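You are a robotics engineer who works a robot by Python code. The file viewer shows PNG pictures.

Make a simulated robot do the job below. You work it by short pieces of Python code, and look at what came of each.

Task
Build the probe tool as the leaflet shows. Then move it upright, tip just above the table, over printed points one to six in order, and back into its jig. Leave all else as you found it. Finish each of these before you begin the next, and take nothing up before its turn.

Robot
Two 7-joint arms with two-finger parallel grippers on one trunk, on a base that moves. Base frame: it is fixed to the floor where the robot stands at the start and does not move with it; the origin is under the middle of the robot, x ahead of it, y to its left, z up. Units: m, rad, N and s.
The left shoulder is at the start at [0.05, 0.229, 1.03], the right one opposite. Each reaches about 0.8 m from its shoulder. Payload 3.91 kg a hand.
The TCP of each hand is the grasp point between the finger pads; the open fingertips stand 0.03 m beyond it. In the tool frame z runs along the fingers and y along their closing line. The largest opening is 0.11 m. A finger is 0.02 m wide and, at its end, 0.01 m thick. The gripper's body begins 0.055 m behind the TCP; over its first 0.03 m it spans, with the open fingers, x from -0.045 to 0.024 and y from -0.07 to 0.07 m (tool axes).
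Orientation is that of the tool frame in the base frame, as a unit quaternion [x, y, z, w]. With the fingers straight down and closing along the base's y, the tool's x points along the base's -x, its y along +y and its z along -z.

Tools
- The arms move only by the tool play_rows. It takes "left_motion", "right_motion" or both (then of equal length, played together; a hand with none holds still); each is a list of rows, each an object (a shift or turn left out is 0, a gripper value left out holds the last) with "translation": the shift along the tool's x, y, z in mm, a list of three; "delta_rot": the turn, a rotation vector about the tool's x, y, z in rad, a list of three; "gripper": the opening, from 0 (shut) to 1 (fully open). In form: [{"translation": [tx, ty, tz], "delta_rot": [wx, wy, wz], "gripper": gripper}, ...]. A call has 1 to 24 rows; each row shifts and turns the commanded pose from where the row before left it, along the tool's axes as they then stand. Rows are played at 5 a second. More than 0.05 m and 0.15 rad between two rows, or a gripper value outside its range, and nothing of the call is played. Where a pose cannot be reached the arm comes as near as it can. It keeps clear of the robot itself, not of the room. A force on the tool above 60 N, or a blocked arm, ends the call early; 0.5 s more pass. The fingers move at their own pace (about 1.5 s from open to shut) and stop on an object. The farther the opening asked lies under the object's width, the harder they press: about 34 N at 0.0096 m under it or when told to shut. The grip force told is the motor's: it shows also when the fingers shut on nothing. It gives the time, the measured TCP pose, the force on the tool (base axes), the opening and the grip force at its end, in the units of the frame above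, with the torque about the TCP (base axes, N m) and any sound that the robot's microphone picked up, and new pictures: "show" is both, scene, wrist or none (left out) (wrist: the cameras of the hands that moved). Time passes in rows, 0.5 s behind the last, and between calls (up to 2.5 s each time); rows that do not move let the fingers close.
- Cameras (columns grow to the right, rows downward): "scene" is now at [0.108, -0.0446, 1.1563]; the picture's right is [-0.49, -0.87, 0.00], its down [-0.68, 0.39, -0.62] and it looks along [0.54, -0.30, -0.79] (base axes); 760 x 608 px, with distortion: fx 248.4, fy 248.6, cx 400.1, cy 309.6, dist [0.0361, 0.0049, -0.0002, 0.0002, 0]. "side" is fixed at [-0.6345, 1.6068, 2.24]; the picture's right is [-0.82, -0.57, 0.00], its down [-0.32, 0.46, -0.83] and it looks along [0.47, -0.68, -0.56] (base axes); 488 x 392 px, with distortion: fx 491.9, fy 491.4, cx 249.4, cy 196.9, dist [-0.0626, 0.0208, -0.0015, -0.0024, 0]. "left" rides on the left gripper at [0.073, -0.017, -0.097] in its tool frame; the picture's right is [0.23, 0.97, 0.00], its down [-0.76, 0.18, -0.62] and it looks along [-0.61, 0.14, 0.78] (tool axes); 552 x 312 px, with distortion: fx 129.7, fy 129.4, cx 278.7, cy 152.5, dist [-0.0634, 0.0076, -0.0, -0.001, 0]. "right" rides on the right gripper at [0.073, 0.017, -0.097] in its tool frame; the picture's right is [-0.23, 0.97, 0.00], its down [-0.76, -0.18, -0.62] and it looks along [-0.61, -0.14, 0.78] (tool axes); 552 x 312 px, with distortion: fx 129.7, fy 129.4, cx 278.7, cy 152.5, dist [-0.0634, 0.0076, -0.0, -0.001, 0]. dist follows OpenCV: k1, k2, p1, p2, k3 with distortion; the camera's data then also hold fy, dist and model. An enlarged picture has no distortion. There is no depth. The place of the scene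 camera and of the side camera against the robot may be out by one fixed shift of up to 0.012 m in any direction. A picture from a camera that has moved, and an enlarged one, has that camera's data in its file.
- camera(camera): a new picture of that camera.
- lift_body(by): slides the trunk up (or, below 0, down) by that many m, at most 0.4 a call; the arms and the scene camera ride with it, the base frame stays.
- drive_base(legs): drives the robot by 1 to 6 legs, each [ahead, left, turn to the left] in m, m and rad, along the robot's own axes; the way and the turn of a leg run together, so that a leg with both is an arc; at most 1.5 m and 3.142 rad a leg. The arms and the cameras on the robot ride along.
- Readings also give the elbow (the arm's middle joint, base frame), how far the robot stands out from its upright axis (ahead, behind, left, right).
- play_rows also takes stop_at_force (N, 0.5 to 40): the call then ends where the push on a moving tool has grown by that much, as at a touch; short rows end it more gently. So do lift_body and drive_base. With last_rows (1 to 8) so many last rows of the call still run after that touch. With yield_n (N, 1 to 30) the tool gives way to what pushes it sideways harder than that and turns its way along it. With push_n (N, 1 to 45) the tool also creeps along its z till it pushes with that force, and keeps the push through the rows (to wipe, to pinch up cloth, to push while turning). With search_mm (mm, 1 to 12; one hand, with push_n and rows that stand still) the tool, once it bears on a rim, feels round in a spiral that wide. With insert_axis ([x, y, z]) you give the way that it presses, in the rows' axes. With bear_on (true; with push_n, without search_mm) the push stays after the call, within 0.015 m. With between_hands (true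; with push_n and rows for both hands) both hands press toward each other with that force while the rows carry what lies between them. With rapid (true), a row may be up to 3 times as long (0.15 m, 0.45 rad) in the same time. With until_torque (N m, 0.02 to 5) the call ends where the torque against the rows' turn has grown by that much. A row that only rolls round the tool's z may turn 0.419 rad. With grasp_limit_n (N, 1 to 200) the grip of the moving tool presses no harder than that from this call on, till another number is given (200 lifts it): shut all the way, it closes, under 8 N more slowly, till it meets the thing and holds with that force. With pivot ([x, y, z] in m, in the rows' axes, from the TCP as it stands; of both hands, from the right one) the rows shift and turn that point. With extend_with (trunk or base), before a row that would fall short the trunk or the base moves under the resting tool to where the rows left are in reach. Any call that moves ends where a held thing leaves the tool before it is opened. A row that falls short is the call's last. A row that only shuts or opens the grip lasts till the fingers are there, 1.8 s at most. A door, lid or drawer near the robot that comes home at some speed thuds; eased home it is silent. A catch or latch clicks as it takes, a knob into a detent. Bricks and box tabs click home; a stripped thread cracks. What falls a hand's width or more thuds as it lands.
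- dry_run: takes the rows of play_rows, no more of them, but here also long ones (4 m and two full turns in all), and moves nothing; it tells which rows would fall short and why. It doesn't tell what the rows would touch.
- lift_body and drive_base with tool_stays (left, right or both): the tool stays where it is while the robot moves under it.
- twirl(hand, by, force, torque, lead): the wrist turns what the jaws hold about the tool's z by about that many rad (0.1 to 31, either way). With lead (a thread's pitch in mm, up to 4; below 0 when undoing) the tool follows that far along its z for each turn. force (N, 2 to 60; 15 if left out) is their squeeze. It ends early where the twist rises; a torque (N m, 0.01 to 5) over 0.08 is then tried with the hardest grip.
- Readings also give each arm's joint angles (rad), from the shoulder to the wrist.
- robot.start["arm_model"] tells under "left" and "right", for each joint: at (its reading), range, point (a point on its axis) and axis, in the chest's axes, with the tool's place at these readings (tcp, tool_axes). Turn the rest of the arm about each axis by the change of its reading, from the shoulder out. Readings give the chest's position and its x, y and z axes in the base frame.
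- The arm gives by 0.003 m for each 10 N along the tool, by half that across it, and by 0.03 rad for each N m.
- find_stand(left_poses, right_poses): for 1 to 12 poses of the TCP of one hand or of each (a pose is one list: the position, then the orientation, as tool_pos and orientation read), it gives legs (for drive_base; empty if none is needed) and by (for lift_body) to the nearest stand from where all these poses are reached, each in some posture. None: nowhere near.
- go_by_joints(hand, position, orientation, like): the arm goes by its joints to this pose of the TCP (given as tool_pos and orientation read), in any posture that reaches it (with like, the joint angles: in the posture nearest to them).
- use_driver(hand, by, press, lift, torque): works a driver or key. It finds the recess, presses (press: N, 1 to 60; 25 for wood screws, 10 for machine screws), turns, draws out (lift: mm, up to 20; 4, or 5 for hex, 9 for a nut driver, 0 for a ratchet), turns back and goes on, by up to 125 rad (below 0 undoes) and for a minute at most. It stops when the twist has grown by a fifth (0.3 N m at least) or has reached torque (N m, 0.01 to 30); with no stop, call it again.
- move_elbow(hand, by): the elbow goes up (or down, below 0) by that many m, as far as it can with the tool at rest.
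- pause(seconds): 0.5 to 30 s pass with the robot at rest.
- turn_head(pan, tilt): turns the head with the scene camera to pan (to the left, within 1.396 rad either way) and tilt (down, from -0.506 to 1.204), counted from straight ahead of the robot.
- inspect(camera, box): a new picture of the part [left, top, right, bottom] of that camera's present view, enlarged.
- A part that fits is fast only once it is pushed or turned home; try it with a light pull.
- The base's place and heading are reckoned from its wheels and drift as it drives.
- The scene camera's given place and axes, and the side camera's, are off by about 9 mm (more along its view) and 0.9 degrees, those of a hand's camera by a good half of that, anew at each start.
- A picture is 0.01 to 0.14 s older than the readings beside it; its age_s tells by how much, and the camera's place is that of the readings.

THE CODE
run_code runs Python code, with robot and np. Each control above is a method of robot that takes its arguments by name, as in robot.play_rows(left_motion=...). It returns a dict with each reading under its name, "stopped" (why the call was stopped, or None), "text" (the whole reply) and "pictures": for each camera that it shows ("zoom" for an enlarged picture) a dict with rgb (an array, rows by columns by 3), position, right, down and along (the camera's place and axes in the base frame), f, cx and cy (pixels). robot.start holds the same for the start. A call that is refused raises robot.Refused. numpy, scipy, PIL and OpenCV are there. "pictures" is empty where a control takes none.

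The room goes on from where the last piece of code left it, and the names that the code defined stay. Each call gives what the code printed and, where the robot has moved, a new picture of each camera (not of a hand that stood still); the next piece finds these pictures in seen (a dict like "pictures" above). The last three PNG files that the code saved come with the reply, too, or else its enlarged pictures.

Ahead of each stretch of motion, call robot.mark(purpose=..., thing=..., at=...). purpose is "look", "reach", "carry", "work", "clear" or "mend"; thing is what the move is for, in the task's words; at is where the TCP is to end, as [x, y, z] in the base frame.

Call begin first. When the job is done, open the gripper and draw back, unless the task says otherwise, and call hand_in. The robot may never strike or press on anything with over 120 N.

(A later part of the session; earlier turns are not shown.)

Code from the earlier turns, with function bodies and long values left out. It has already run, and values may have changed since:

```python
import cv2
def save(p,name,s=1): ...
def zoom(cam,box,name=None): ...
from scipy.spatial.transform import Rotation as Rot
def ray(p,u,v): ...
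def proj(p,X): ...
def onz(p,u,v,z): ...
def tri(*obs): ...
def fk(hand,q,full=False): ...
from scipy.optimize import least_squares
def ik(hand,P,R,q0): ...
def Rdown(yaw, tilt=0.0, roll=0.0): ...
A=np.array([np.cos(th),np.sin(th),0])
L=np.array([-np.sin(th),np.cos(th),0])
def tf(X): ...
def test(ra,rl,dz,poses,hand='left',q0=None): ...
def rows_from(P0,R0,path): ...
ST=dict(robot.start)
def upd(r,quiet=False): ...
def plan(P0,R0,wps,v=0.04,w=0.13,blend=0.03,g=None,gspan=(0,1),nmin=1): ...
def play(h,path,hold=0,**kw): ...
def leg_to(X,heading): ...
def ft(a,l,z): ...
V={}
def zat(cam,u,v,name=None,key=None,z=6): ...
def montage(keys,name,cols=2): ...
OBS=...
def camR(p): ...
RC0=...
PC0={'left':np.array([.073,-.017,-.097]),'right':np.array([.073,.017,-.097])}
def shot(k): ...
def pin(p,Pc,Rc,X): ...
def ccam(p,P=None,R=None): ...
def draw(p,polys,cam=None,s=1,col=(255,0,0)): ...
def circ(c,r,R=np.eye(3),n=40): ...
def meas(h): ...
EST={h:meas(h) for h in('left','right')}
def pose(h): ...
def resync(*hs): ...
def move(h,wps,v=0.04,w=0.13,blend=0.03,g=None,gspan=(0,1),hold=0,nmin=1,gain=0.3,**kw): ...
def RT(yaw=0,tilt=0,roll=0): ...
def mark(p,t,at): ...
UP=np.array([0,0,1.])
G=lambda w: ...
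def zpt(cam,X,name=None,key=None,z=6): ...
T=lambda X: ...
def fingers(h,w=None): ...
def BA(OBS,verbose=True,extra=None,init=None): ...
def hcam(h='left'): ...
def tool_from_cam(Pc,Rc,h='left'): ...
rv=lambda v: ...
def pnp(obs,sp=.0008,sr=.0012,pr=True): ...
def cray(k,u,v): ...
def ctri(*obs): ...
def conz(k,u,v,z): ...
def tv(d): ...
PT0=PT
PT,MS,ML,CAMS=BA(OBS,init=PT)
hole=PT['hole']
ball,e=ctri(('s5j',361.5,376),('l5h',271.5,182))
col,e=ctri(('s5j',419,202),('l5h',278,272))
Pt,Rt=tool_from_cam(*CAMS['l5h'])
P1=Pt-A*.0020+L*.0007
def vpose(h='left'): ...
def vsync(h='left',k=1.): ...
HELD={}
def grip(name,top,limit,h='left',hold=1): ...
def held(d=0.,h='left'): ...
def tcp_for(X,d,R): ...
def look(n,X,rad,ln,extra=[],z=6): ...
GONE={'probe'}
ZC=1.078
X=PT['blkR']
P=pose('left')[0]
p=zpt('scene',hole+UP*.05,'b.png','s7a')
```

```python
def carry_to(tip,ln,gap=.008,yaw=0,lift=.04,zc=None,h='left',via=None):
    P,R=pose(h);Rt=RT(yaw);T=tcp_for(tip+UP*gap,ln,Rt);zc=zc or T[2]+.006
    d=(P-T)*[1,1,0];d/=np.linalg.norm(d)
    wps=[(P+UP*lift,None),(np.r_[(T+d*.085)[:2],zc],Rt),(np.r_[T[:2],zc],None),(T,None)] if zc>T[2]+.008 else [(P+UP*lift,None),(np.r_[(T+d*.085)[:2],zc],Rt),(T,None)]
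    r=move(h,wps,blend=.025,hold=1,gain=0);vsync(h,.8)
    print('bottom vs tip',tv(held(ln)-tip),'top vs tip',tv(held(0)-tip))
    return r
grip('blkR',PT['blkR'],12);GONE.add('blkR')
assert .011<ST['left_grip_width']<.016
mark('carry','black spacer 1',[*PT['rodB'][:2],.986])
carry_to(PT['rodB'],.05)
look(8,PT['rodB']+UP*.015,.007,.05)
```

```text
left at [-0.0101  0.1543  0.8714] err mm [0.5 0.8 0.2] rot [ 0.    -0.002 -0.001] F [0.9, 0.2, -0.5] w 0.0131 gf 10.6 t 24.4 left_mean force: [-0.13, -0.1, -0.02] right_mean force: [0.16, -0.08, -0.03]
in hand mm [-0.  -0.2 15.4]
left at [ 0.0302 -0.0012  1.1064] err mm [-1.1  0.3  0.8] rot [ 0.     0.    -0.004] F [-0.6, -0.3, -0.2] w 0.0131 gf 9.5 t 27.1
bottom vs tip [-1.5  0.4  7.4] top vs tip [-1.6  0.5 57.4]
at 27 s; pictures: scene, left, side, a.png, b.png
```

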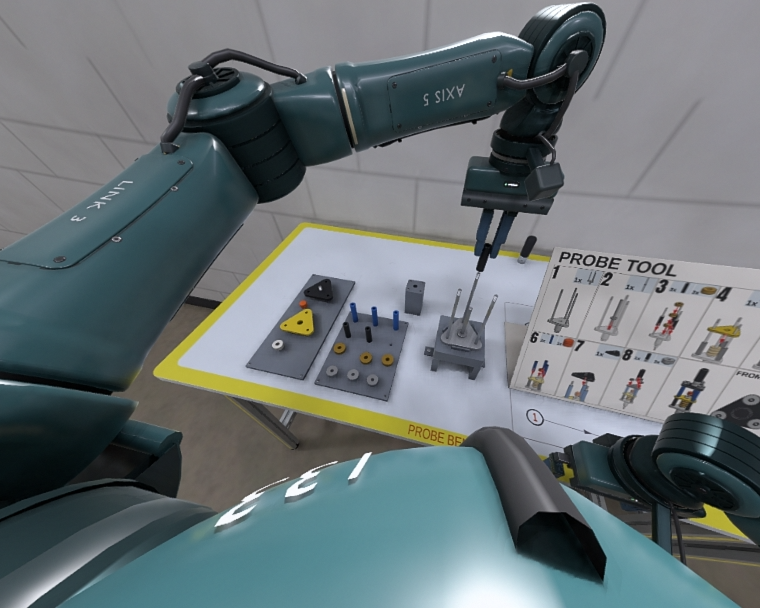

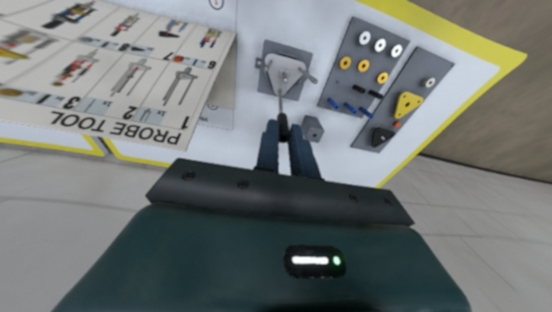

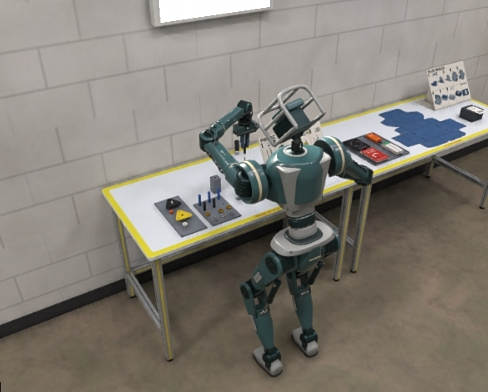

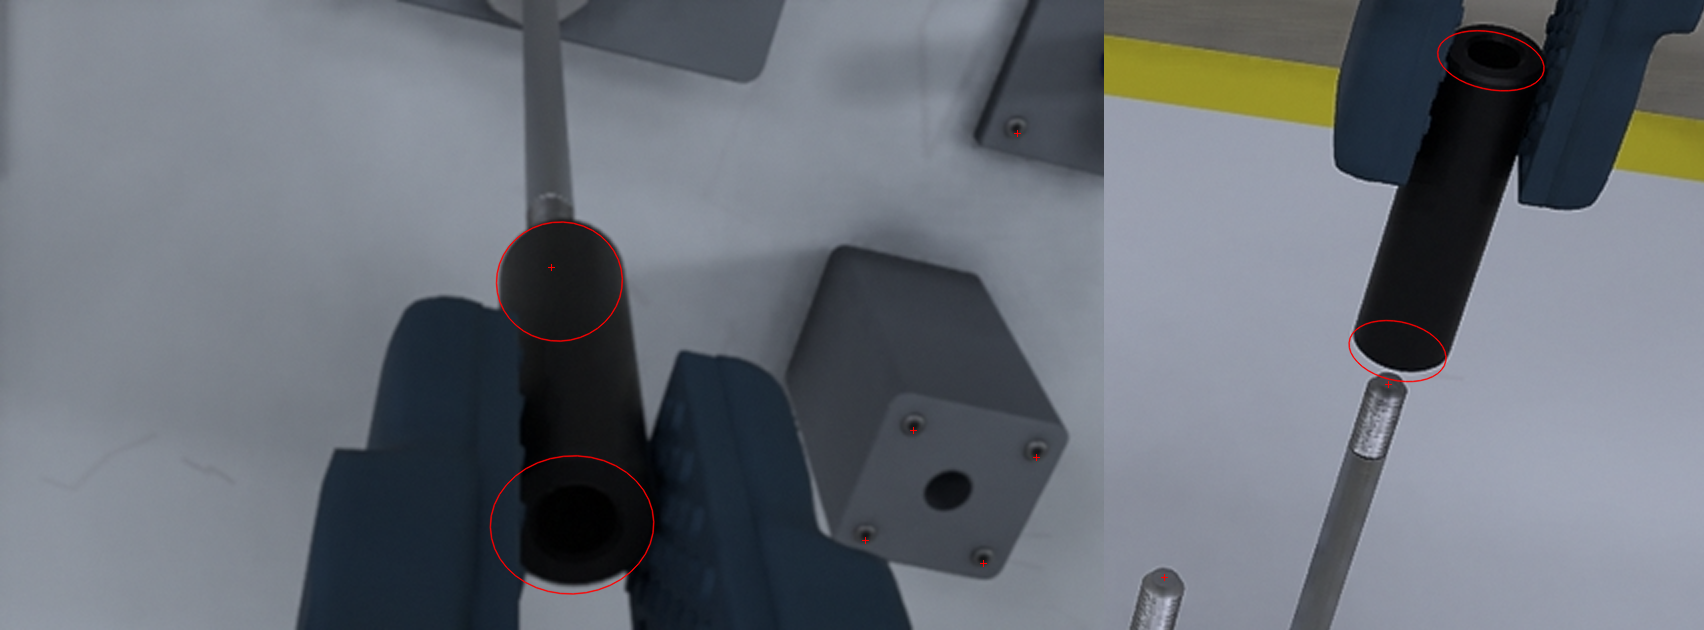

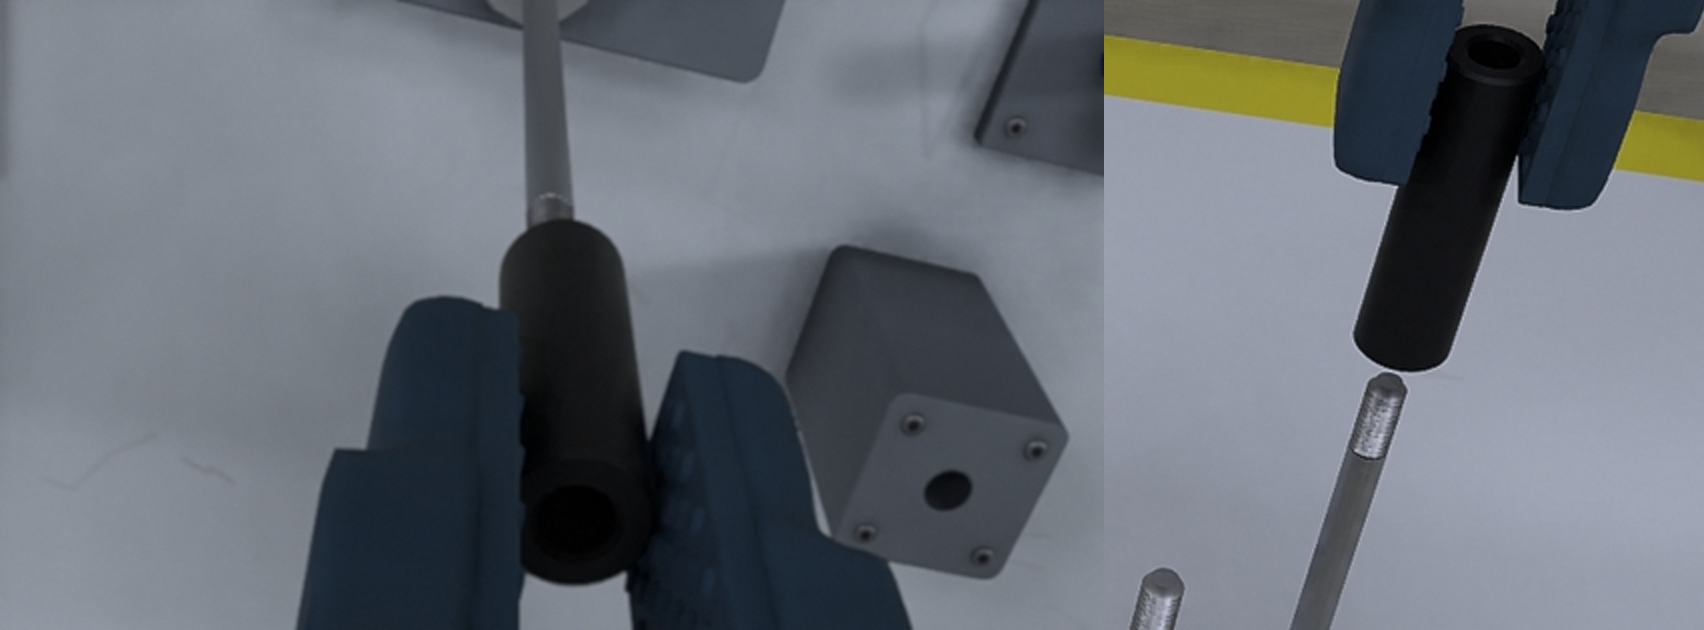

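```python
def thread(tip,ln,zend,corr=(0,0),f=4,h='left',pre=.003):
    P,R=pose(h);d=(tip-held(ln,h))*[1,1,0]+(A*corr[0]+L*corr[1])/1000
    P1=P+d;gap=held(ln,h)[2]-tip[2]
    r=move(h,[(P1-UP*max(gap-pre,0),None),(np.r_[P1[:2],zend],None)],v=.012,blend=.003,gain=0,stop_at_force=f,hold=2)
    return r
r=thread(PT['rodB'],.05,.986,corr=(-.6,-.1))
p=zpt('scene',hole+UP*.07,'b.png','s9',z=5);zpt('left',held(.03),'a.png','l9',z=4)
```

```text
STOPPED: stopped in row 4 (left hand): the force on the tool changed by as much as was asked; the commanded pose now lies on the row's line, as far along as the tool got
left at [ 0.0322 -0.0026  1.0853] err mm [ 1.4 -1.1 99.3] rot [-0.001  0.001 -0.001] F [-0.8, 0.4, -0.1] w 0.0131 gf 10.2 t 28.9
at 29 s; pictures: scene, left, side, b.png, a.png
```

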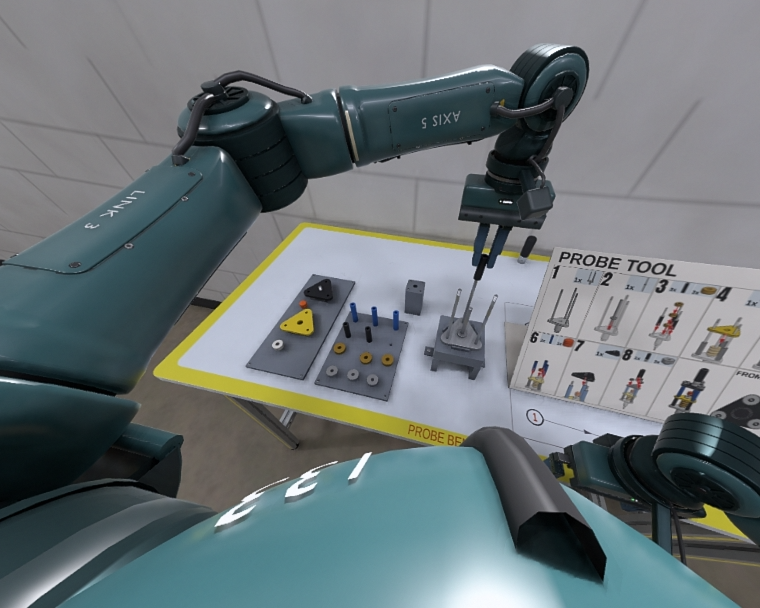

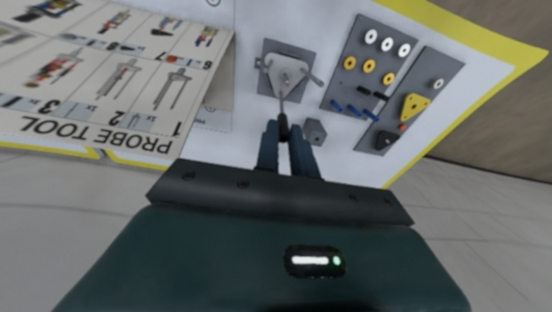

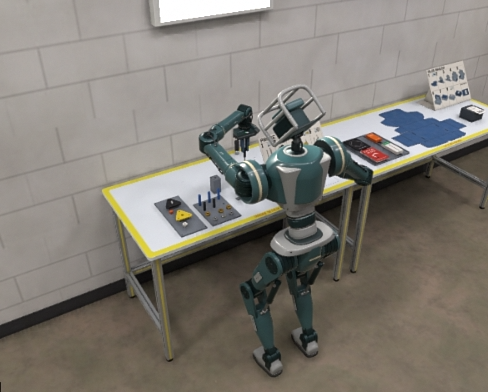

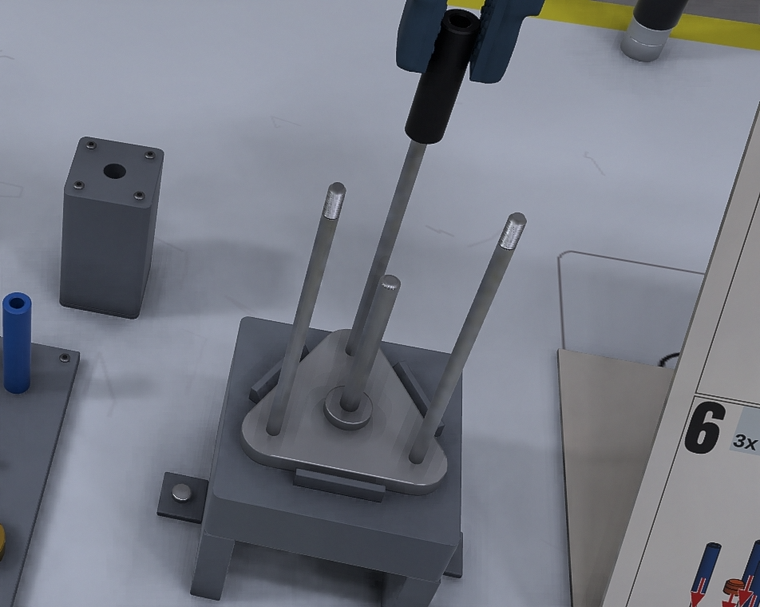

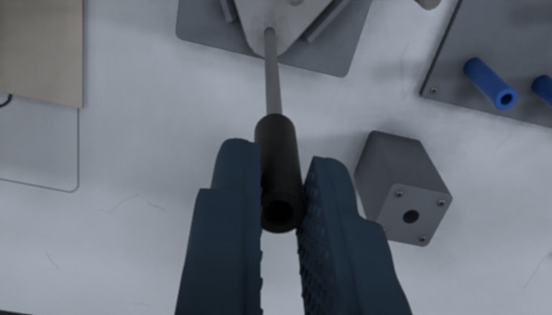

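```python
vsync(k=1);print(tv(held(.05)-PT['rodB']),tv(held(0)-PT['rodB']))
look(10,PT['rodB']+UP*.0,.0065,.05)
print(r['text'])
```

```text
[  0.   -0.7 -13.5] [-0.  -0.6 36.5]
time: 28.9
left_tool_pos: [0.6352, -0.2157, 1.0853]
left_orientation: [0.214, 0.977, -0.001, -0.001]
left_force: [-0.8, 0.4, -0.1]
left_wrist_torque: [0.02, 0.02, 0.01]
left_grip_width: 0.0131
left_gripper_force: 10.2
left_joint angles: [1.744, 0.103, -1.503, 1.269, -1.431, 1.702, -1.955]
left_elbow: [0.628, 0.0818, 1.2324]
right_tool_pos: [0.3275, -0.3017, 0.8594]
right_orientation: [0.216, 0.976, -0.001, -0.001]
right_force: [-0.8, -0.1, 0.3]
right_wrist_torque: [0.0, -0.03, 0.03]
right_grip_width: 0.1099
right_gripper_force: 0.0
right_joint angles: [0.003, 0.915, -0.463, 2.492, 0.831, -1.85, 0.972]
right_elbow: [0.0706, -0.4408, 0.9813]
left joints allow a turn about the tool's z of: [1.047, -5.061]
trunk travel left (down, up): [-0.397, 0.106]
robot x, y, heading: [0.2019, 0.0135, -0.433]
stands out: [0.532, 0.295, 0.302, 0.538]
chest position: [0.2063, 0.0146, 1.1768]
chest axes: [[0.906, -0.4232, 0.0001], [0.4232, 0.906, 0.0], [-0.0001, 0.0001, 1.0]]
head pan, tilt: [0.25, 0.848]
stopped in row 4 (left hand): the force on the tool changed by as much as was asked; the commanded pose now lies on the row's line, as far along as the tool got
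at 29 s; pictures: a.png, b.png
```

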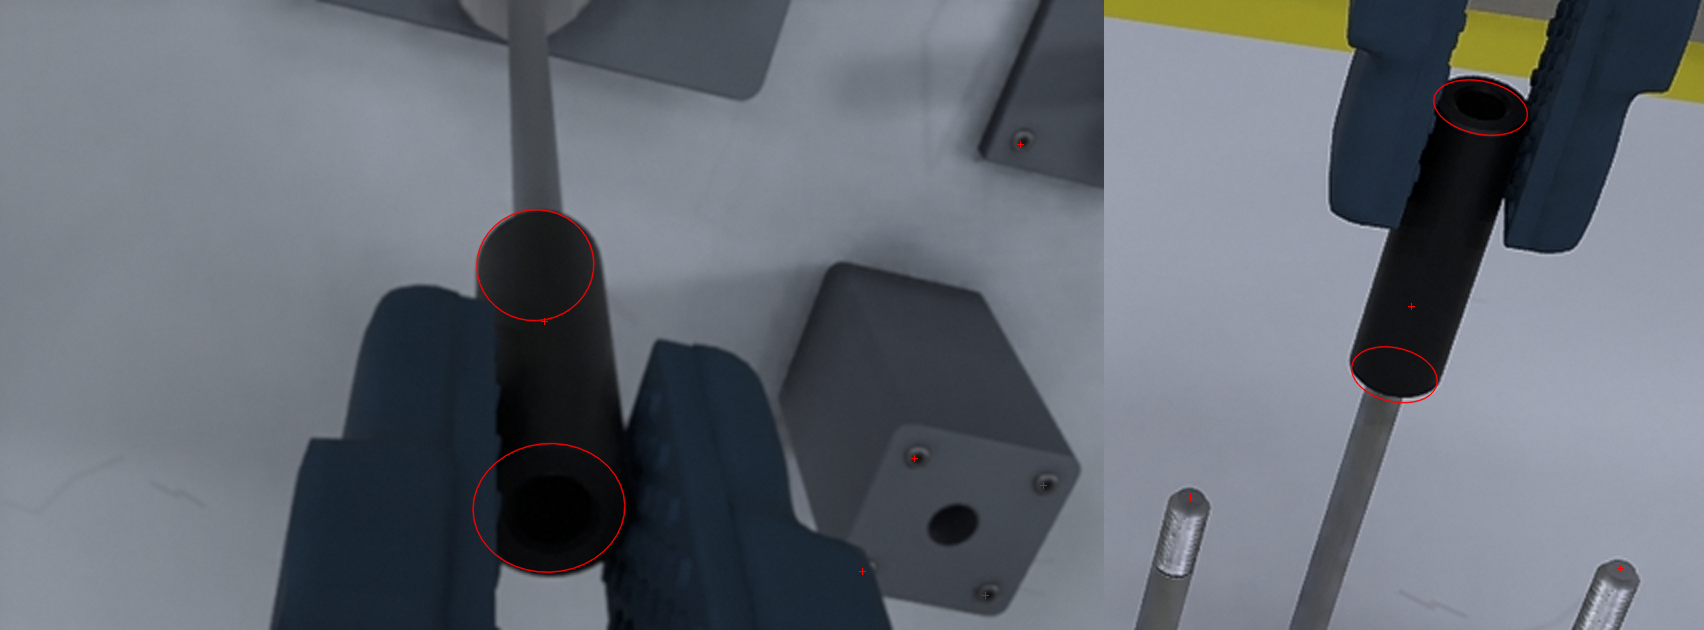

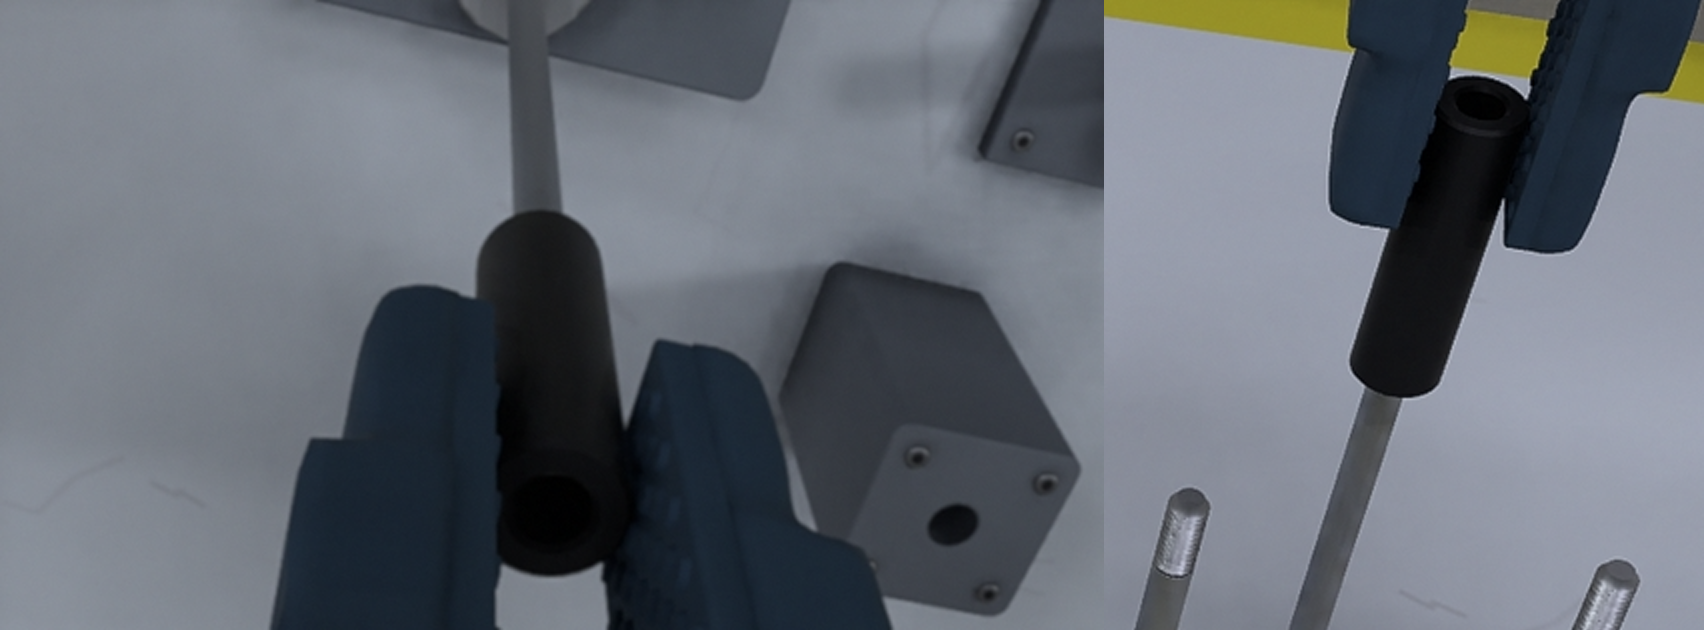

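```python
P,R=pose('left');P1=P-A*.0005+L*.0003
r=move('left',[(P1-UP*.001,None),(np.r_[P1[:2],.986],None)],v=.012,blend=.001,gain=0,stop_at_force=7,hold=2)
p=zpt('scene',hole+UP*.07,'b.png','s9',z=5);zpt('left',held(.03),'a.png','l9',z=4)
```

```text
left at [ 0.0314 -0.0007  0.9863] err mm [0.4 1.1 0.3] rot [-0.001 -0.001 -0.001] F [1.5, 0.5, 1.0] w 0.0131 gf 10.0 t 33.4 left_mean force: [1.21, -0.3, 0.11] right_mean force: [-0.03, 0.05, 0.03]
at 33 s; pictures: scene, left, side, b.png, a.png
```

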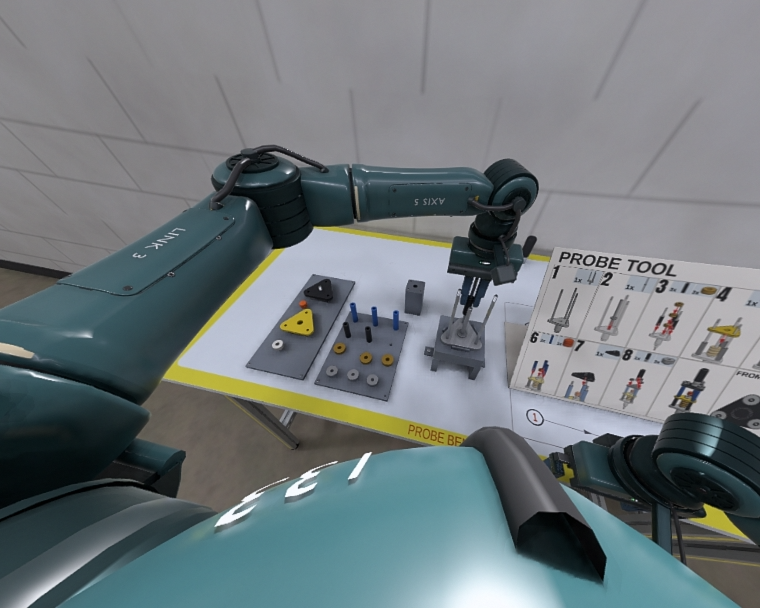

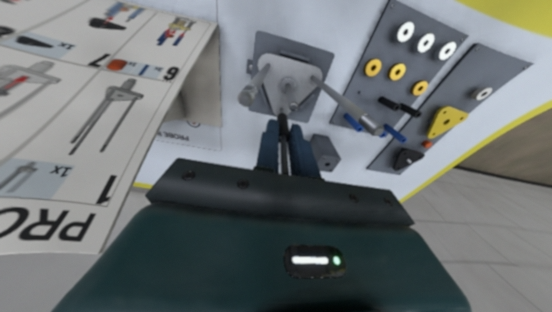

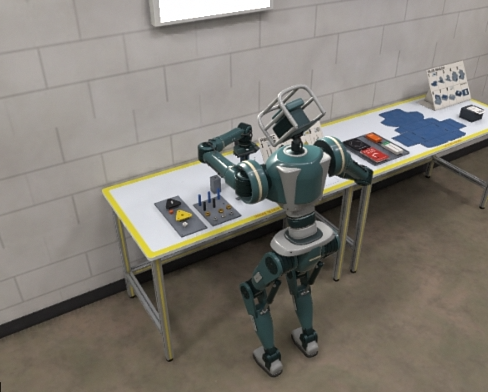

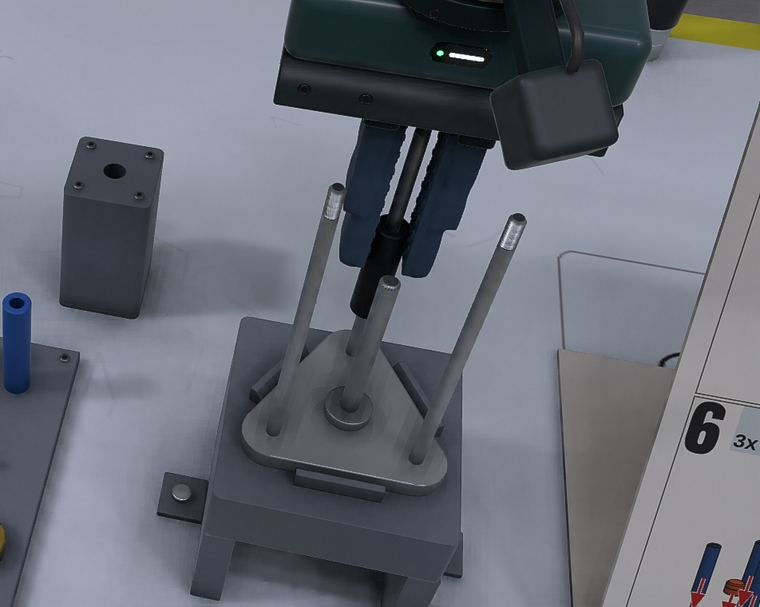

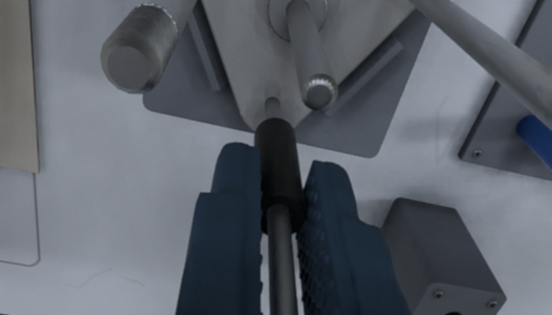

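```python
def release(thing,w,h='left'):
    P=pose(h)[0];mark('clear',thing,[P[0],P[1],1.09])
    return move(h,[(P,None)],g=G(w),gain=0)
def fetch(thing,X,dz,w=None,yaw=0,zc=1.092,h='left',above=.06):
    T=X+UP*dz;mark('reach',thing,T);P,R=pose(h)
    d=(T-P)*[1,1,0];D=np.linalg.norm(d);d/=D
    wps=[(np.r_[P[:2],zc],None),(np.r_[(P+d*min(.13,D))[:2],zc-.012],None if yaw==0 else RT(yaw/2)),(T+UP*above,RT(yaw)),(T,None)]
    path=plan(P,R,wps,blend=.025)
    if w is not None: path=[(p,r,G(w) if (i>2 and (p[2]>1.075 or (p-P)@d>.05)) else None) for i,(p,r,_) in enumerate(path)]
    r=play(h,path,1);assert not r['stopped']
    EST[h]=(T,RT(yaw));vsync(h,.8);print('at grasp, off',tv(pose(h)[0]-T),'w',ST[h+'_grip_width'],'F',ST[h+'_force'])
    return r
release('black spacer 1',.024)
fetch('black spacer 2',PT['blkM'],.015)
grip('blkM',PT['blkM'],12);GONE.add('blkM');assert .011<ST['left_grip_width']<.016
mark('carry','black spacer 2',[*PT['rodR'][:2],.986])
carry_to(PT['rodR'],.05,zc=1.115)
look(11,PT['rodR']+UP*.015,.0065,.05)
p=zpt('scene',hole+UP*.07,'c.png','s9',z=5)
```

```text
left at [ 0.0313 -0.0008  0.9862] err mm [0.3 1.1 0.2] rot [ 0.    -0.003 -0.001] F [-0.5, 0.7, 0.0] w 0.0244 gf 0.0 t 34.0 left_mean force: [0.31, -0.11, 0.08] right_mean force: [0.25, -0.62, -0.13]
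at grasp, off [-1.  -0.3 -0.3] w 0.0244 F [0.4, -0.6, 0.4]
left at [-0.0115  0.208   0.872 ] err mm [0.5 0.2 1.3] rot [-0.    -0.003  0.001] F [-0.2, 0.5, -0.2] w 0.0134 gf 9.6 t 38.9 left_mean force: [-0.25, 0.27, 0.02] right_mean force: [0.0, -0.12, -0.15]
in hand mm [-1.1  0.3 15.3]
left at [-0.0188 -0.0305  1.1052] err mm [ 0.6  0.8 -0.4] rot [ 0.     0.    -0.004] F [-0.2, 0.2, -0.4] w 0.0134 gf 9.8 t 41.8
bottom vs tip [-0.3  0.2  7.4] top vs tip [ 0.1  0.2 57.4]
at 42 s; pictures: scene, left, side, a.png, b.png, c.png
```

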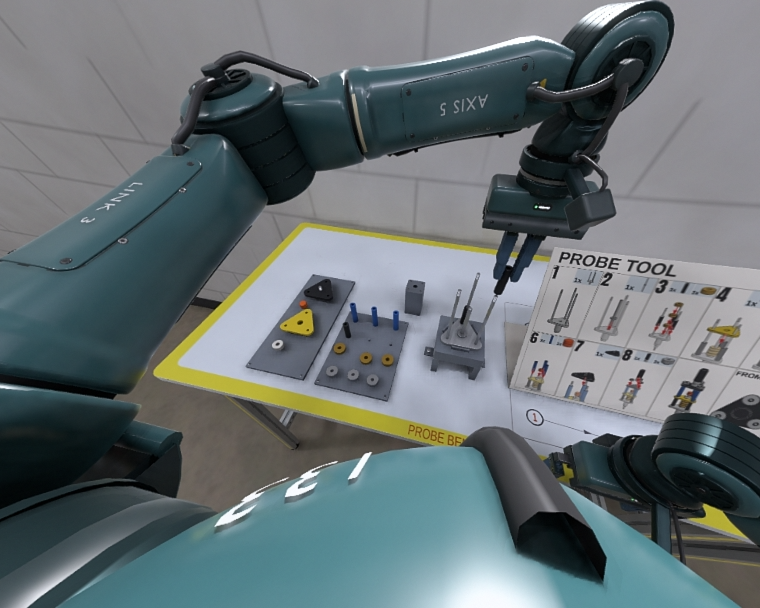

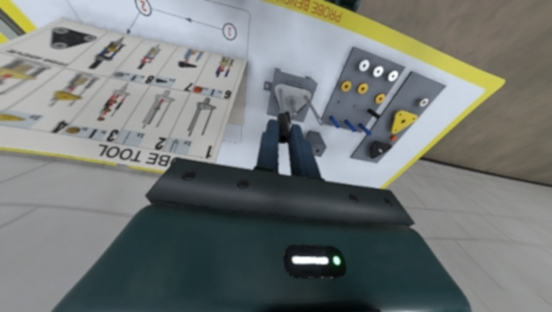

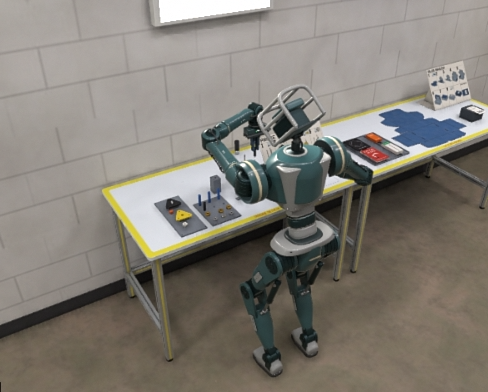

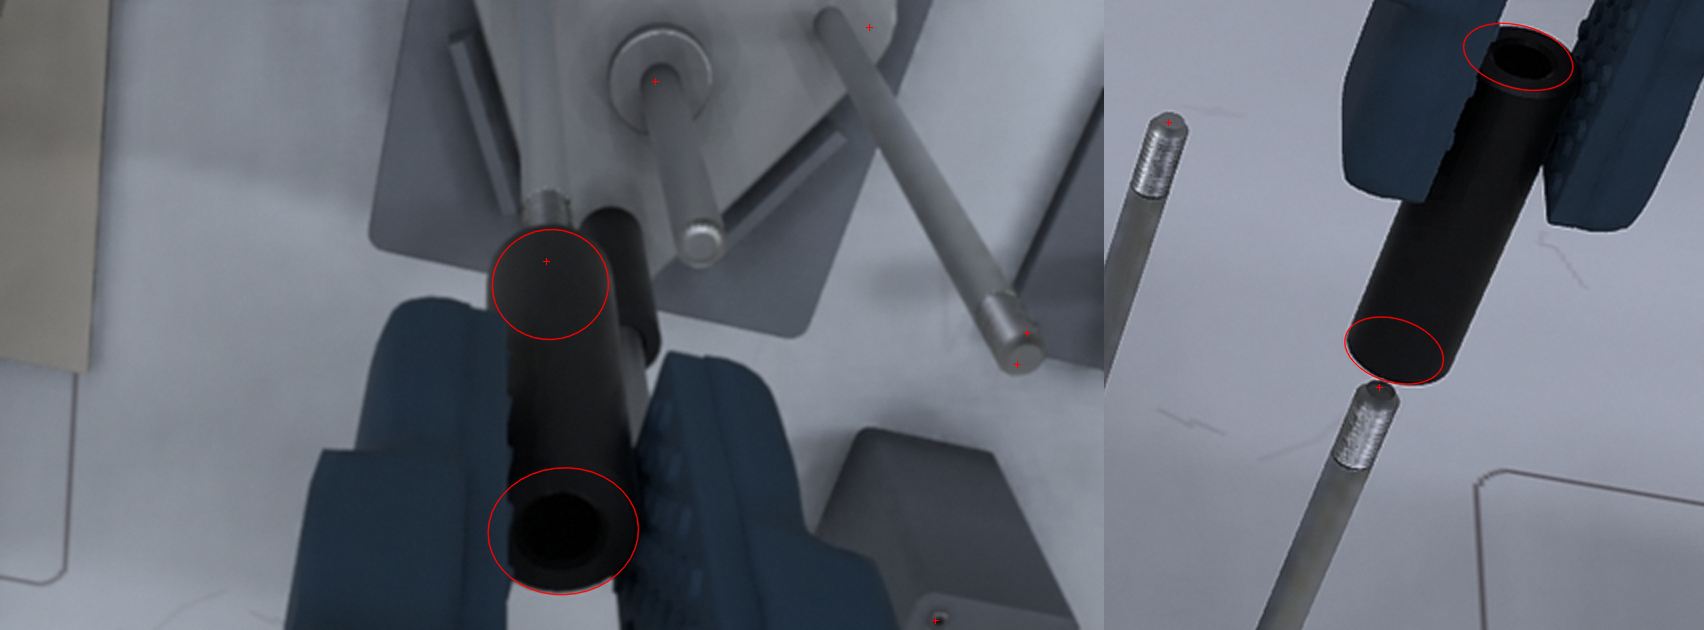

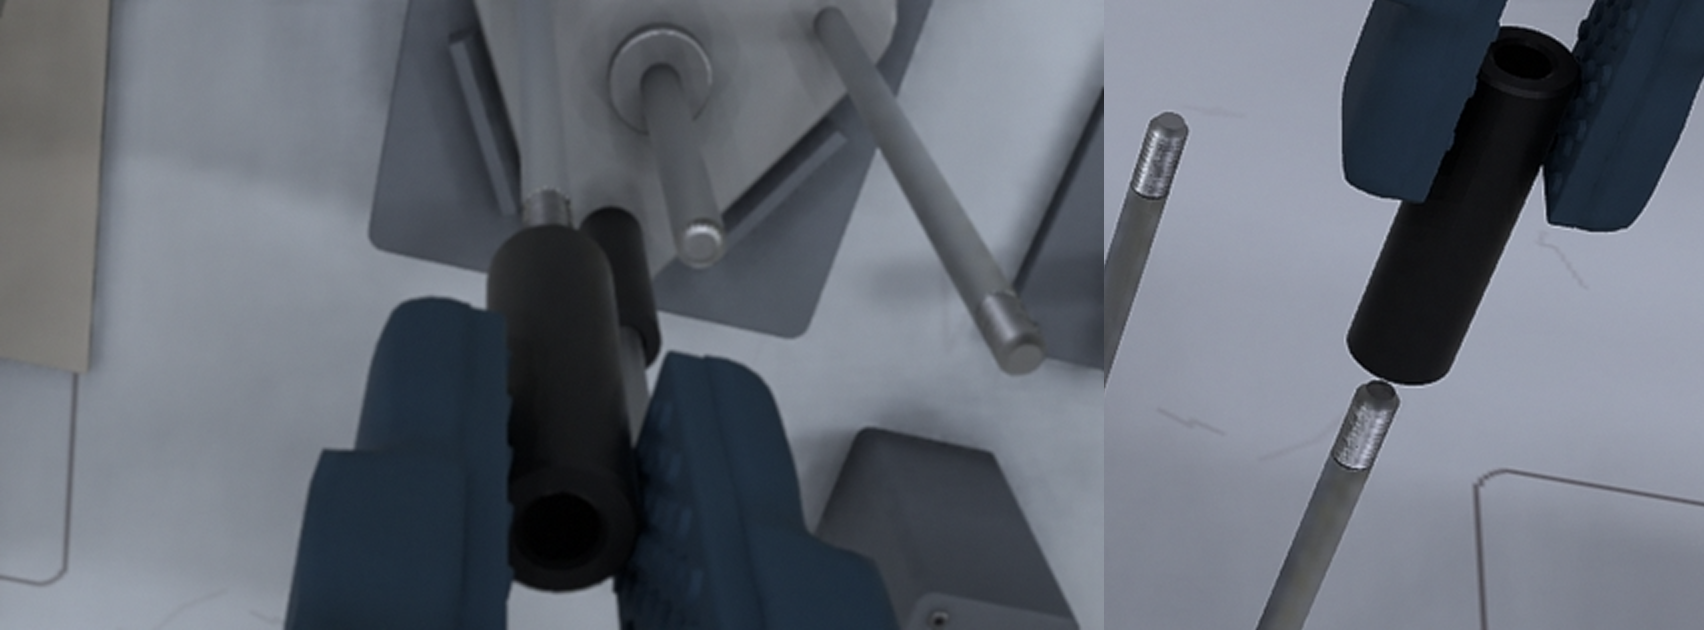

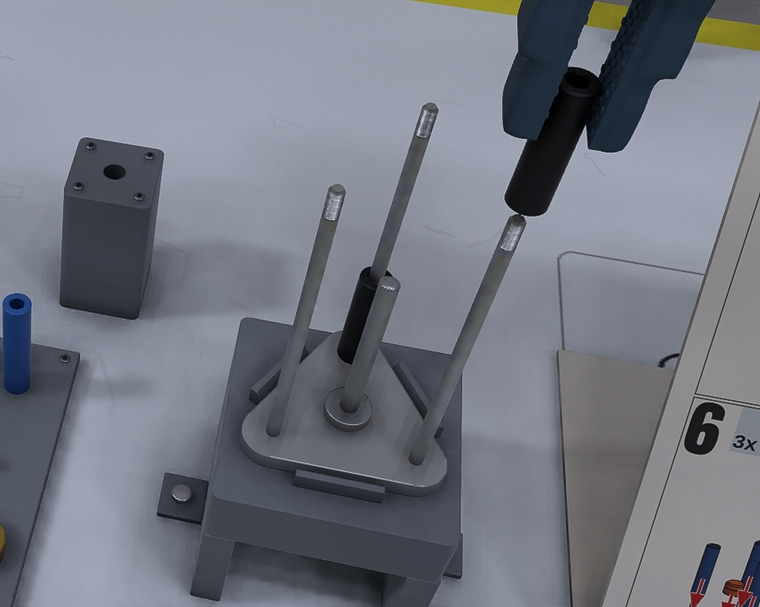

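```python
r=thread(PT['rodR'],.05,.986,corr=(-.5,.55),f=7)
assert not r['stopped']
release('black spacer 2',.024)
fetch('black spacer 3',PT['blkL'],.015)
grip('blkL',PT['blkL'],12);GONE.add('blkL');assert .011<ST['left_grip_width']<.016
mark('carry','black spacer 3',[*PT['rodL'][:2],.986])
carry_to(PT['rodL'],.05)
look(12,PT['rodL']+UP*.015,.0065,.05)
p=zpt('scene',hole+UP*.07,'c.png','s9',z=5)
```

```text
left at [-0.0197 -0.0297  0.9846] err mm [ 0.1  1.  -1.4] rot [-0.003 -0.002 -0.002] F [0.5, 0.7, 0.1] w 0.0134 gf 9.9 t 47.1 left_mean force: [0.49, 0.13, 0.18] right_mean force: [0.18, 0.02, 0.26]
left at [-0.0197 -0.0297  0.9845] err mm [ 0.1  1.  -1.5] rot [-0.003 -0.002 -0.002] F [-0.7, 0.5, 0.2] w 0.0243 gf 0.1 t 47.8 left_mean force: [-0.36, -0.01, 0.1] right_mean force: [0.04, -0.06, 0.0]
at grasp, off [-0.3  0.4 -0.3] w 0.0243 F [0.5, -0.1, 0.2]
left at [-0.0114  0.2644  0.8707] err mm [ 0.   0.9 -0.2] rot [ 0.    -0.003  0.002] F [0.4, -0.6, 0.0] w 0.0135 gf 9.5 t 52.7 left_mean force: [0.26, -0.05, -0.25] right_mean force: [-0.13, 0.15, 0.18]
in hand mm [-0.2 -0.3 14.5]
left at [-0.0173  0.0272  1.1051] err mm [ 1.5 -0.5  0.6] rot [ 0.003  0.003 -0.006] F [-0.3, 0.4, 0.2] w 0.0135 gf 9.7 t 55.6
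bottom vs tip [ 0.4 -0.5  7.9] top vs tip [ 0.8 -0.6 57.9]
at 56 s; pictures: scene, left, side, a.png, b.png, c.png
```

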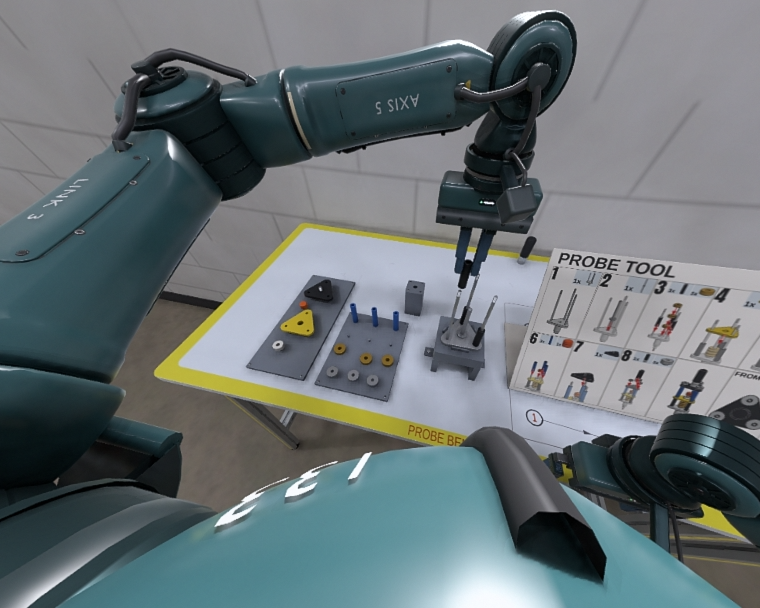

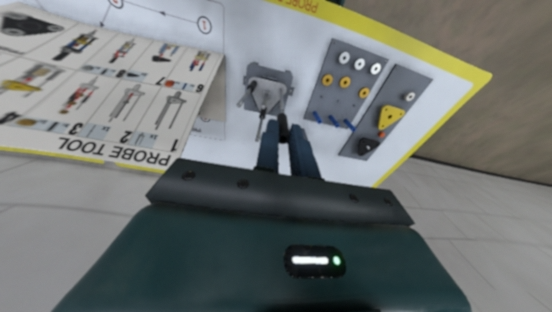

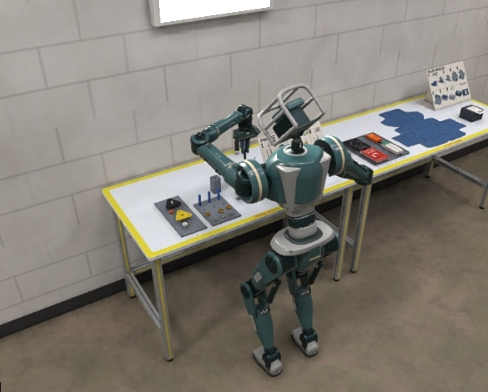

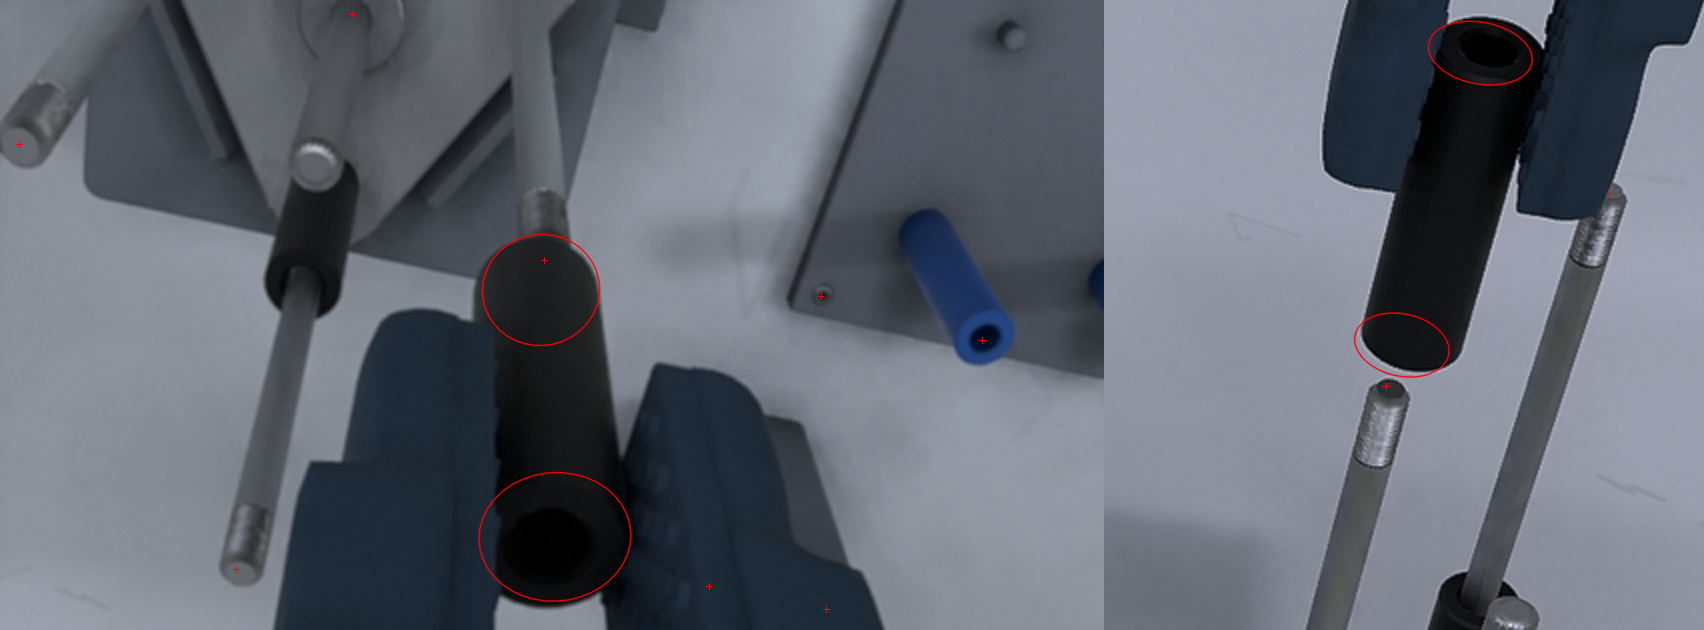

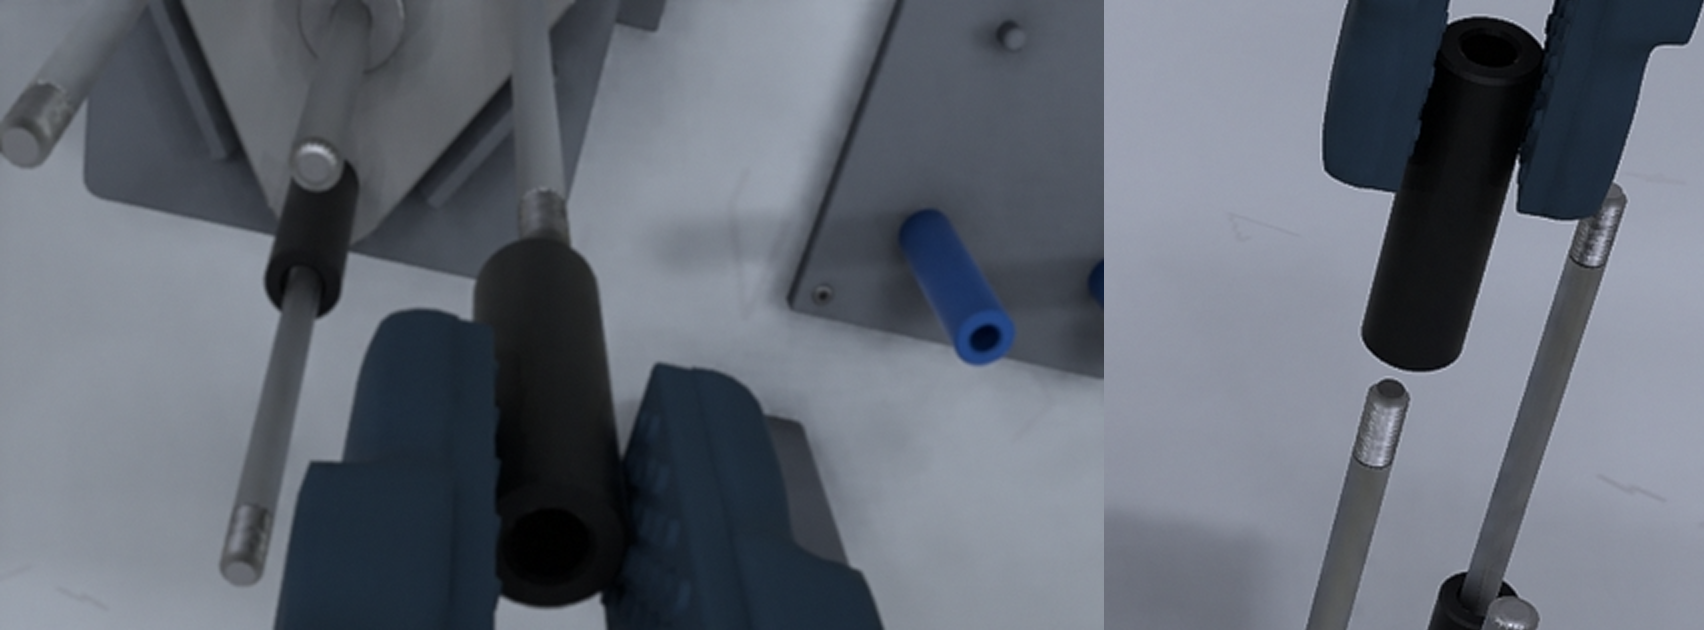

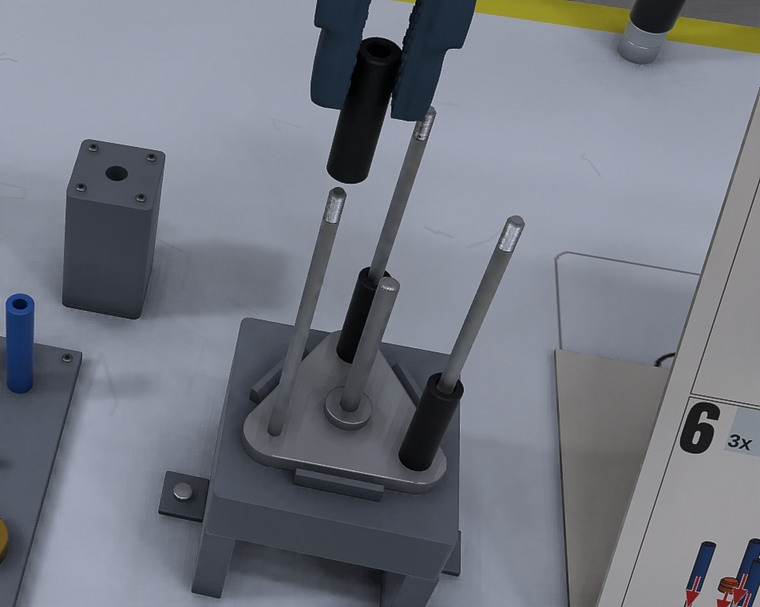

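```python
pnp({'l12a':dict(rodR=(10.5,72.5),rodB=(120,284.5),blueR=(492.5,168.5),t2BR=(411.5,146.5))})
pnp({'l11a':dict(rodL=(511,179),hole=(330,41))})
pnp({'s7a':dict(rodL=(341,126),rodB=(452,28),rodR=(556,162),hBL=(47,75),hBR=(117,87),hFR=(104,135),bolt=(155,490))})
X,e=ctri(('l12a',158.5,80.5),('l11a',351.5,121.5),('s7a',404.5,236));print(tf(X),e,tv(X-PT['hole']))
PT['ptop']=X
r=thread(PT['rodL'],.05,.986,corr=(-.5,.9),f=7)
assert not r['stopped']
release('black spacer 3',.022)
fetch('brass weight 1',PT['brR']+A*.002,.0215,w=.040)
p=zpt('left',PT['brR'],None,'l13a');save(draw(p,[circ(PT['brR'],.013)]+fingers('left'),s=2),'a.png')
p=zpt('scene',PT['brR'],None,'s13a');save(draw(p,[circ(PT['brR'],.013)]+fingers('left'),s=1),'b.png')
p=zpt('scene',hole+UP*.07,'c.png','s9',z=5)
```

```text
pnp [-0.1 -0.3 -0.4 -0.4 -0.9 -1.2] res [ 0.5 -0.5 -0.5  0.1 -0.3  0.5 -0.1  0.4]
pnp [ 0.1 -0.8  0.8 -0.4  0.7 -0.4] res [ 0.2  0.8 -0.6 -1.2]
pnp [ 0.1 -0.1  0.  -0.1  0.2  0.1] res [-0.2 -0.3 -0.3  1.2  0.5 -0.6 -0.3 -0.3  0.1 -0.3  0.1  0.8  0.1 -0.1]
[-0.0033 -0.0018  0.9765] [0.29, 0.44, 0.35] [-1.3  0.1 84.5]
STOPPED: stopped in row 4 (left hand): the force on the tool changed by as much as was asked; the commanded pose now lies on the row's line, as far along as the tool got
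left at [-0.0191  0.0279  1.0832] err mm [-0.1 -0.7 97.2] rot [-0.001  0.001 -0.003] F [0.2, 0.3, 0.3] w 0.0135 gf 10.0 t 57.4
Traceback (most recent call last):
  File "code31", line 8, in <module>
    assert not r['stopped']
           ^^^^^^^^^^^^^^^^
AssertionError
at 57 s; pictures: scene, left, side
```

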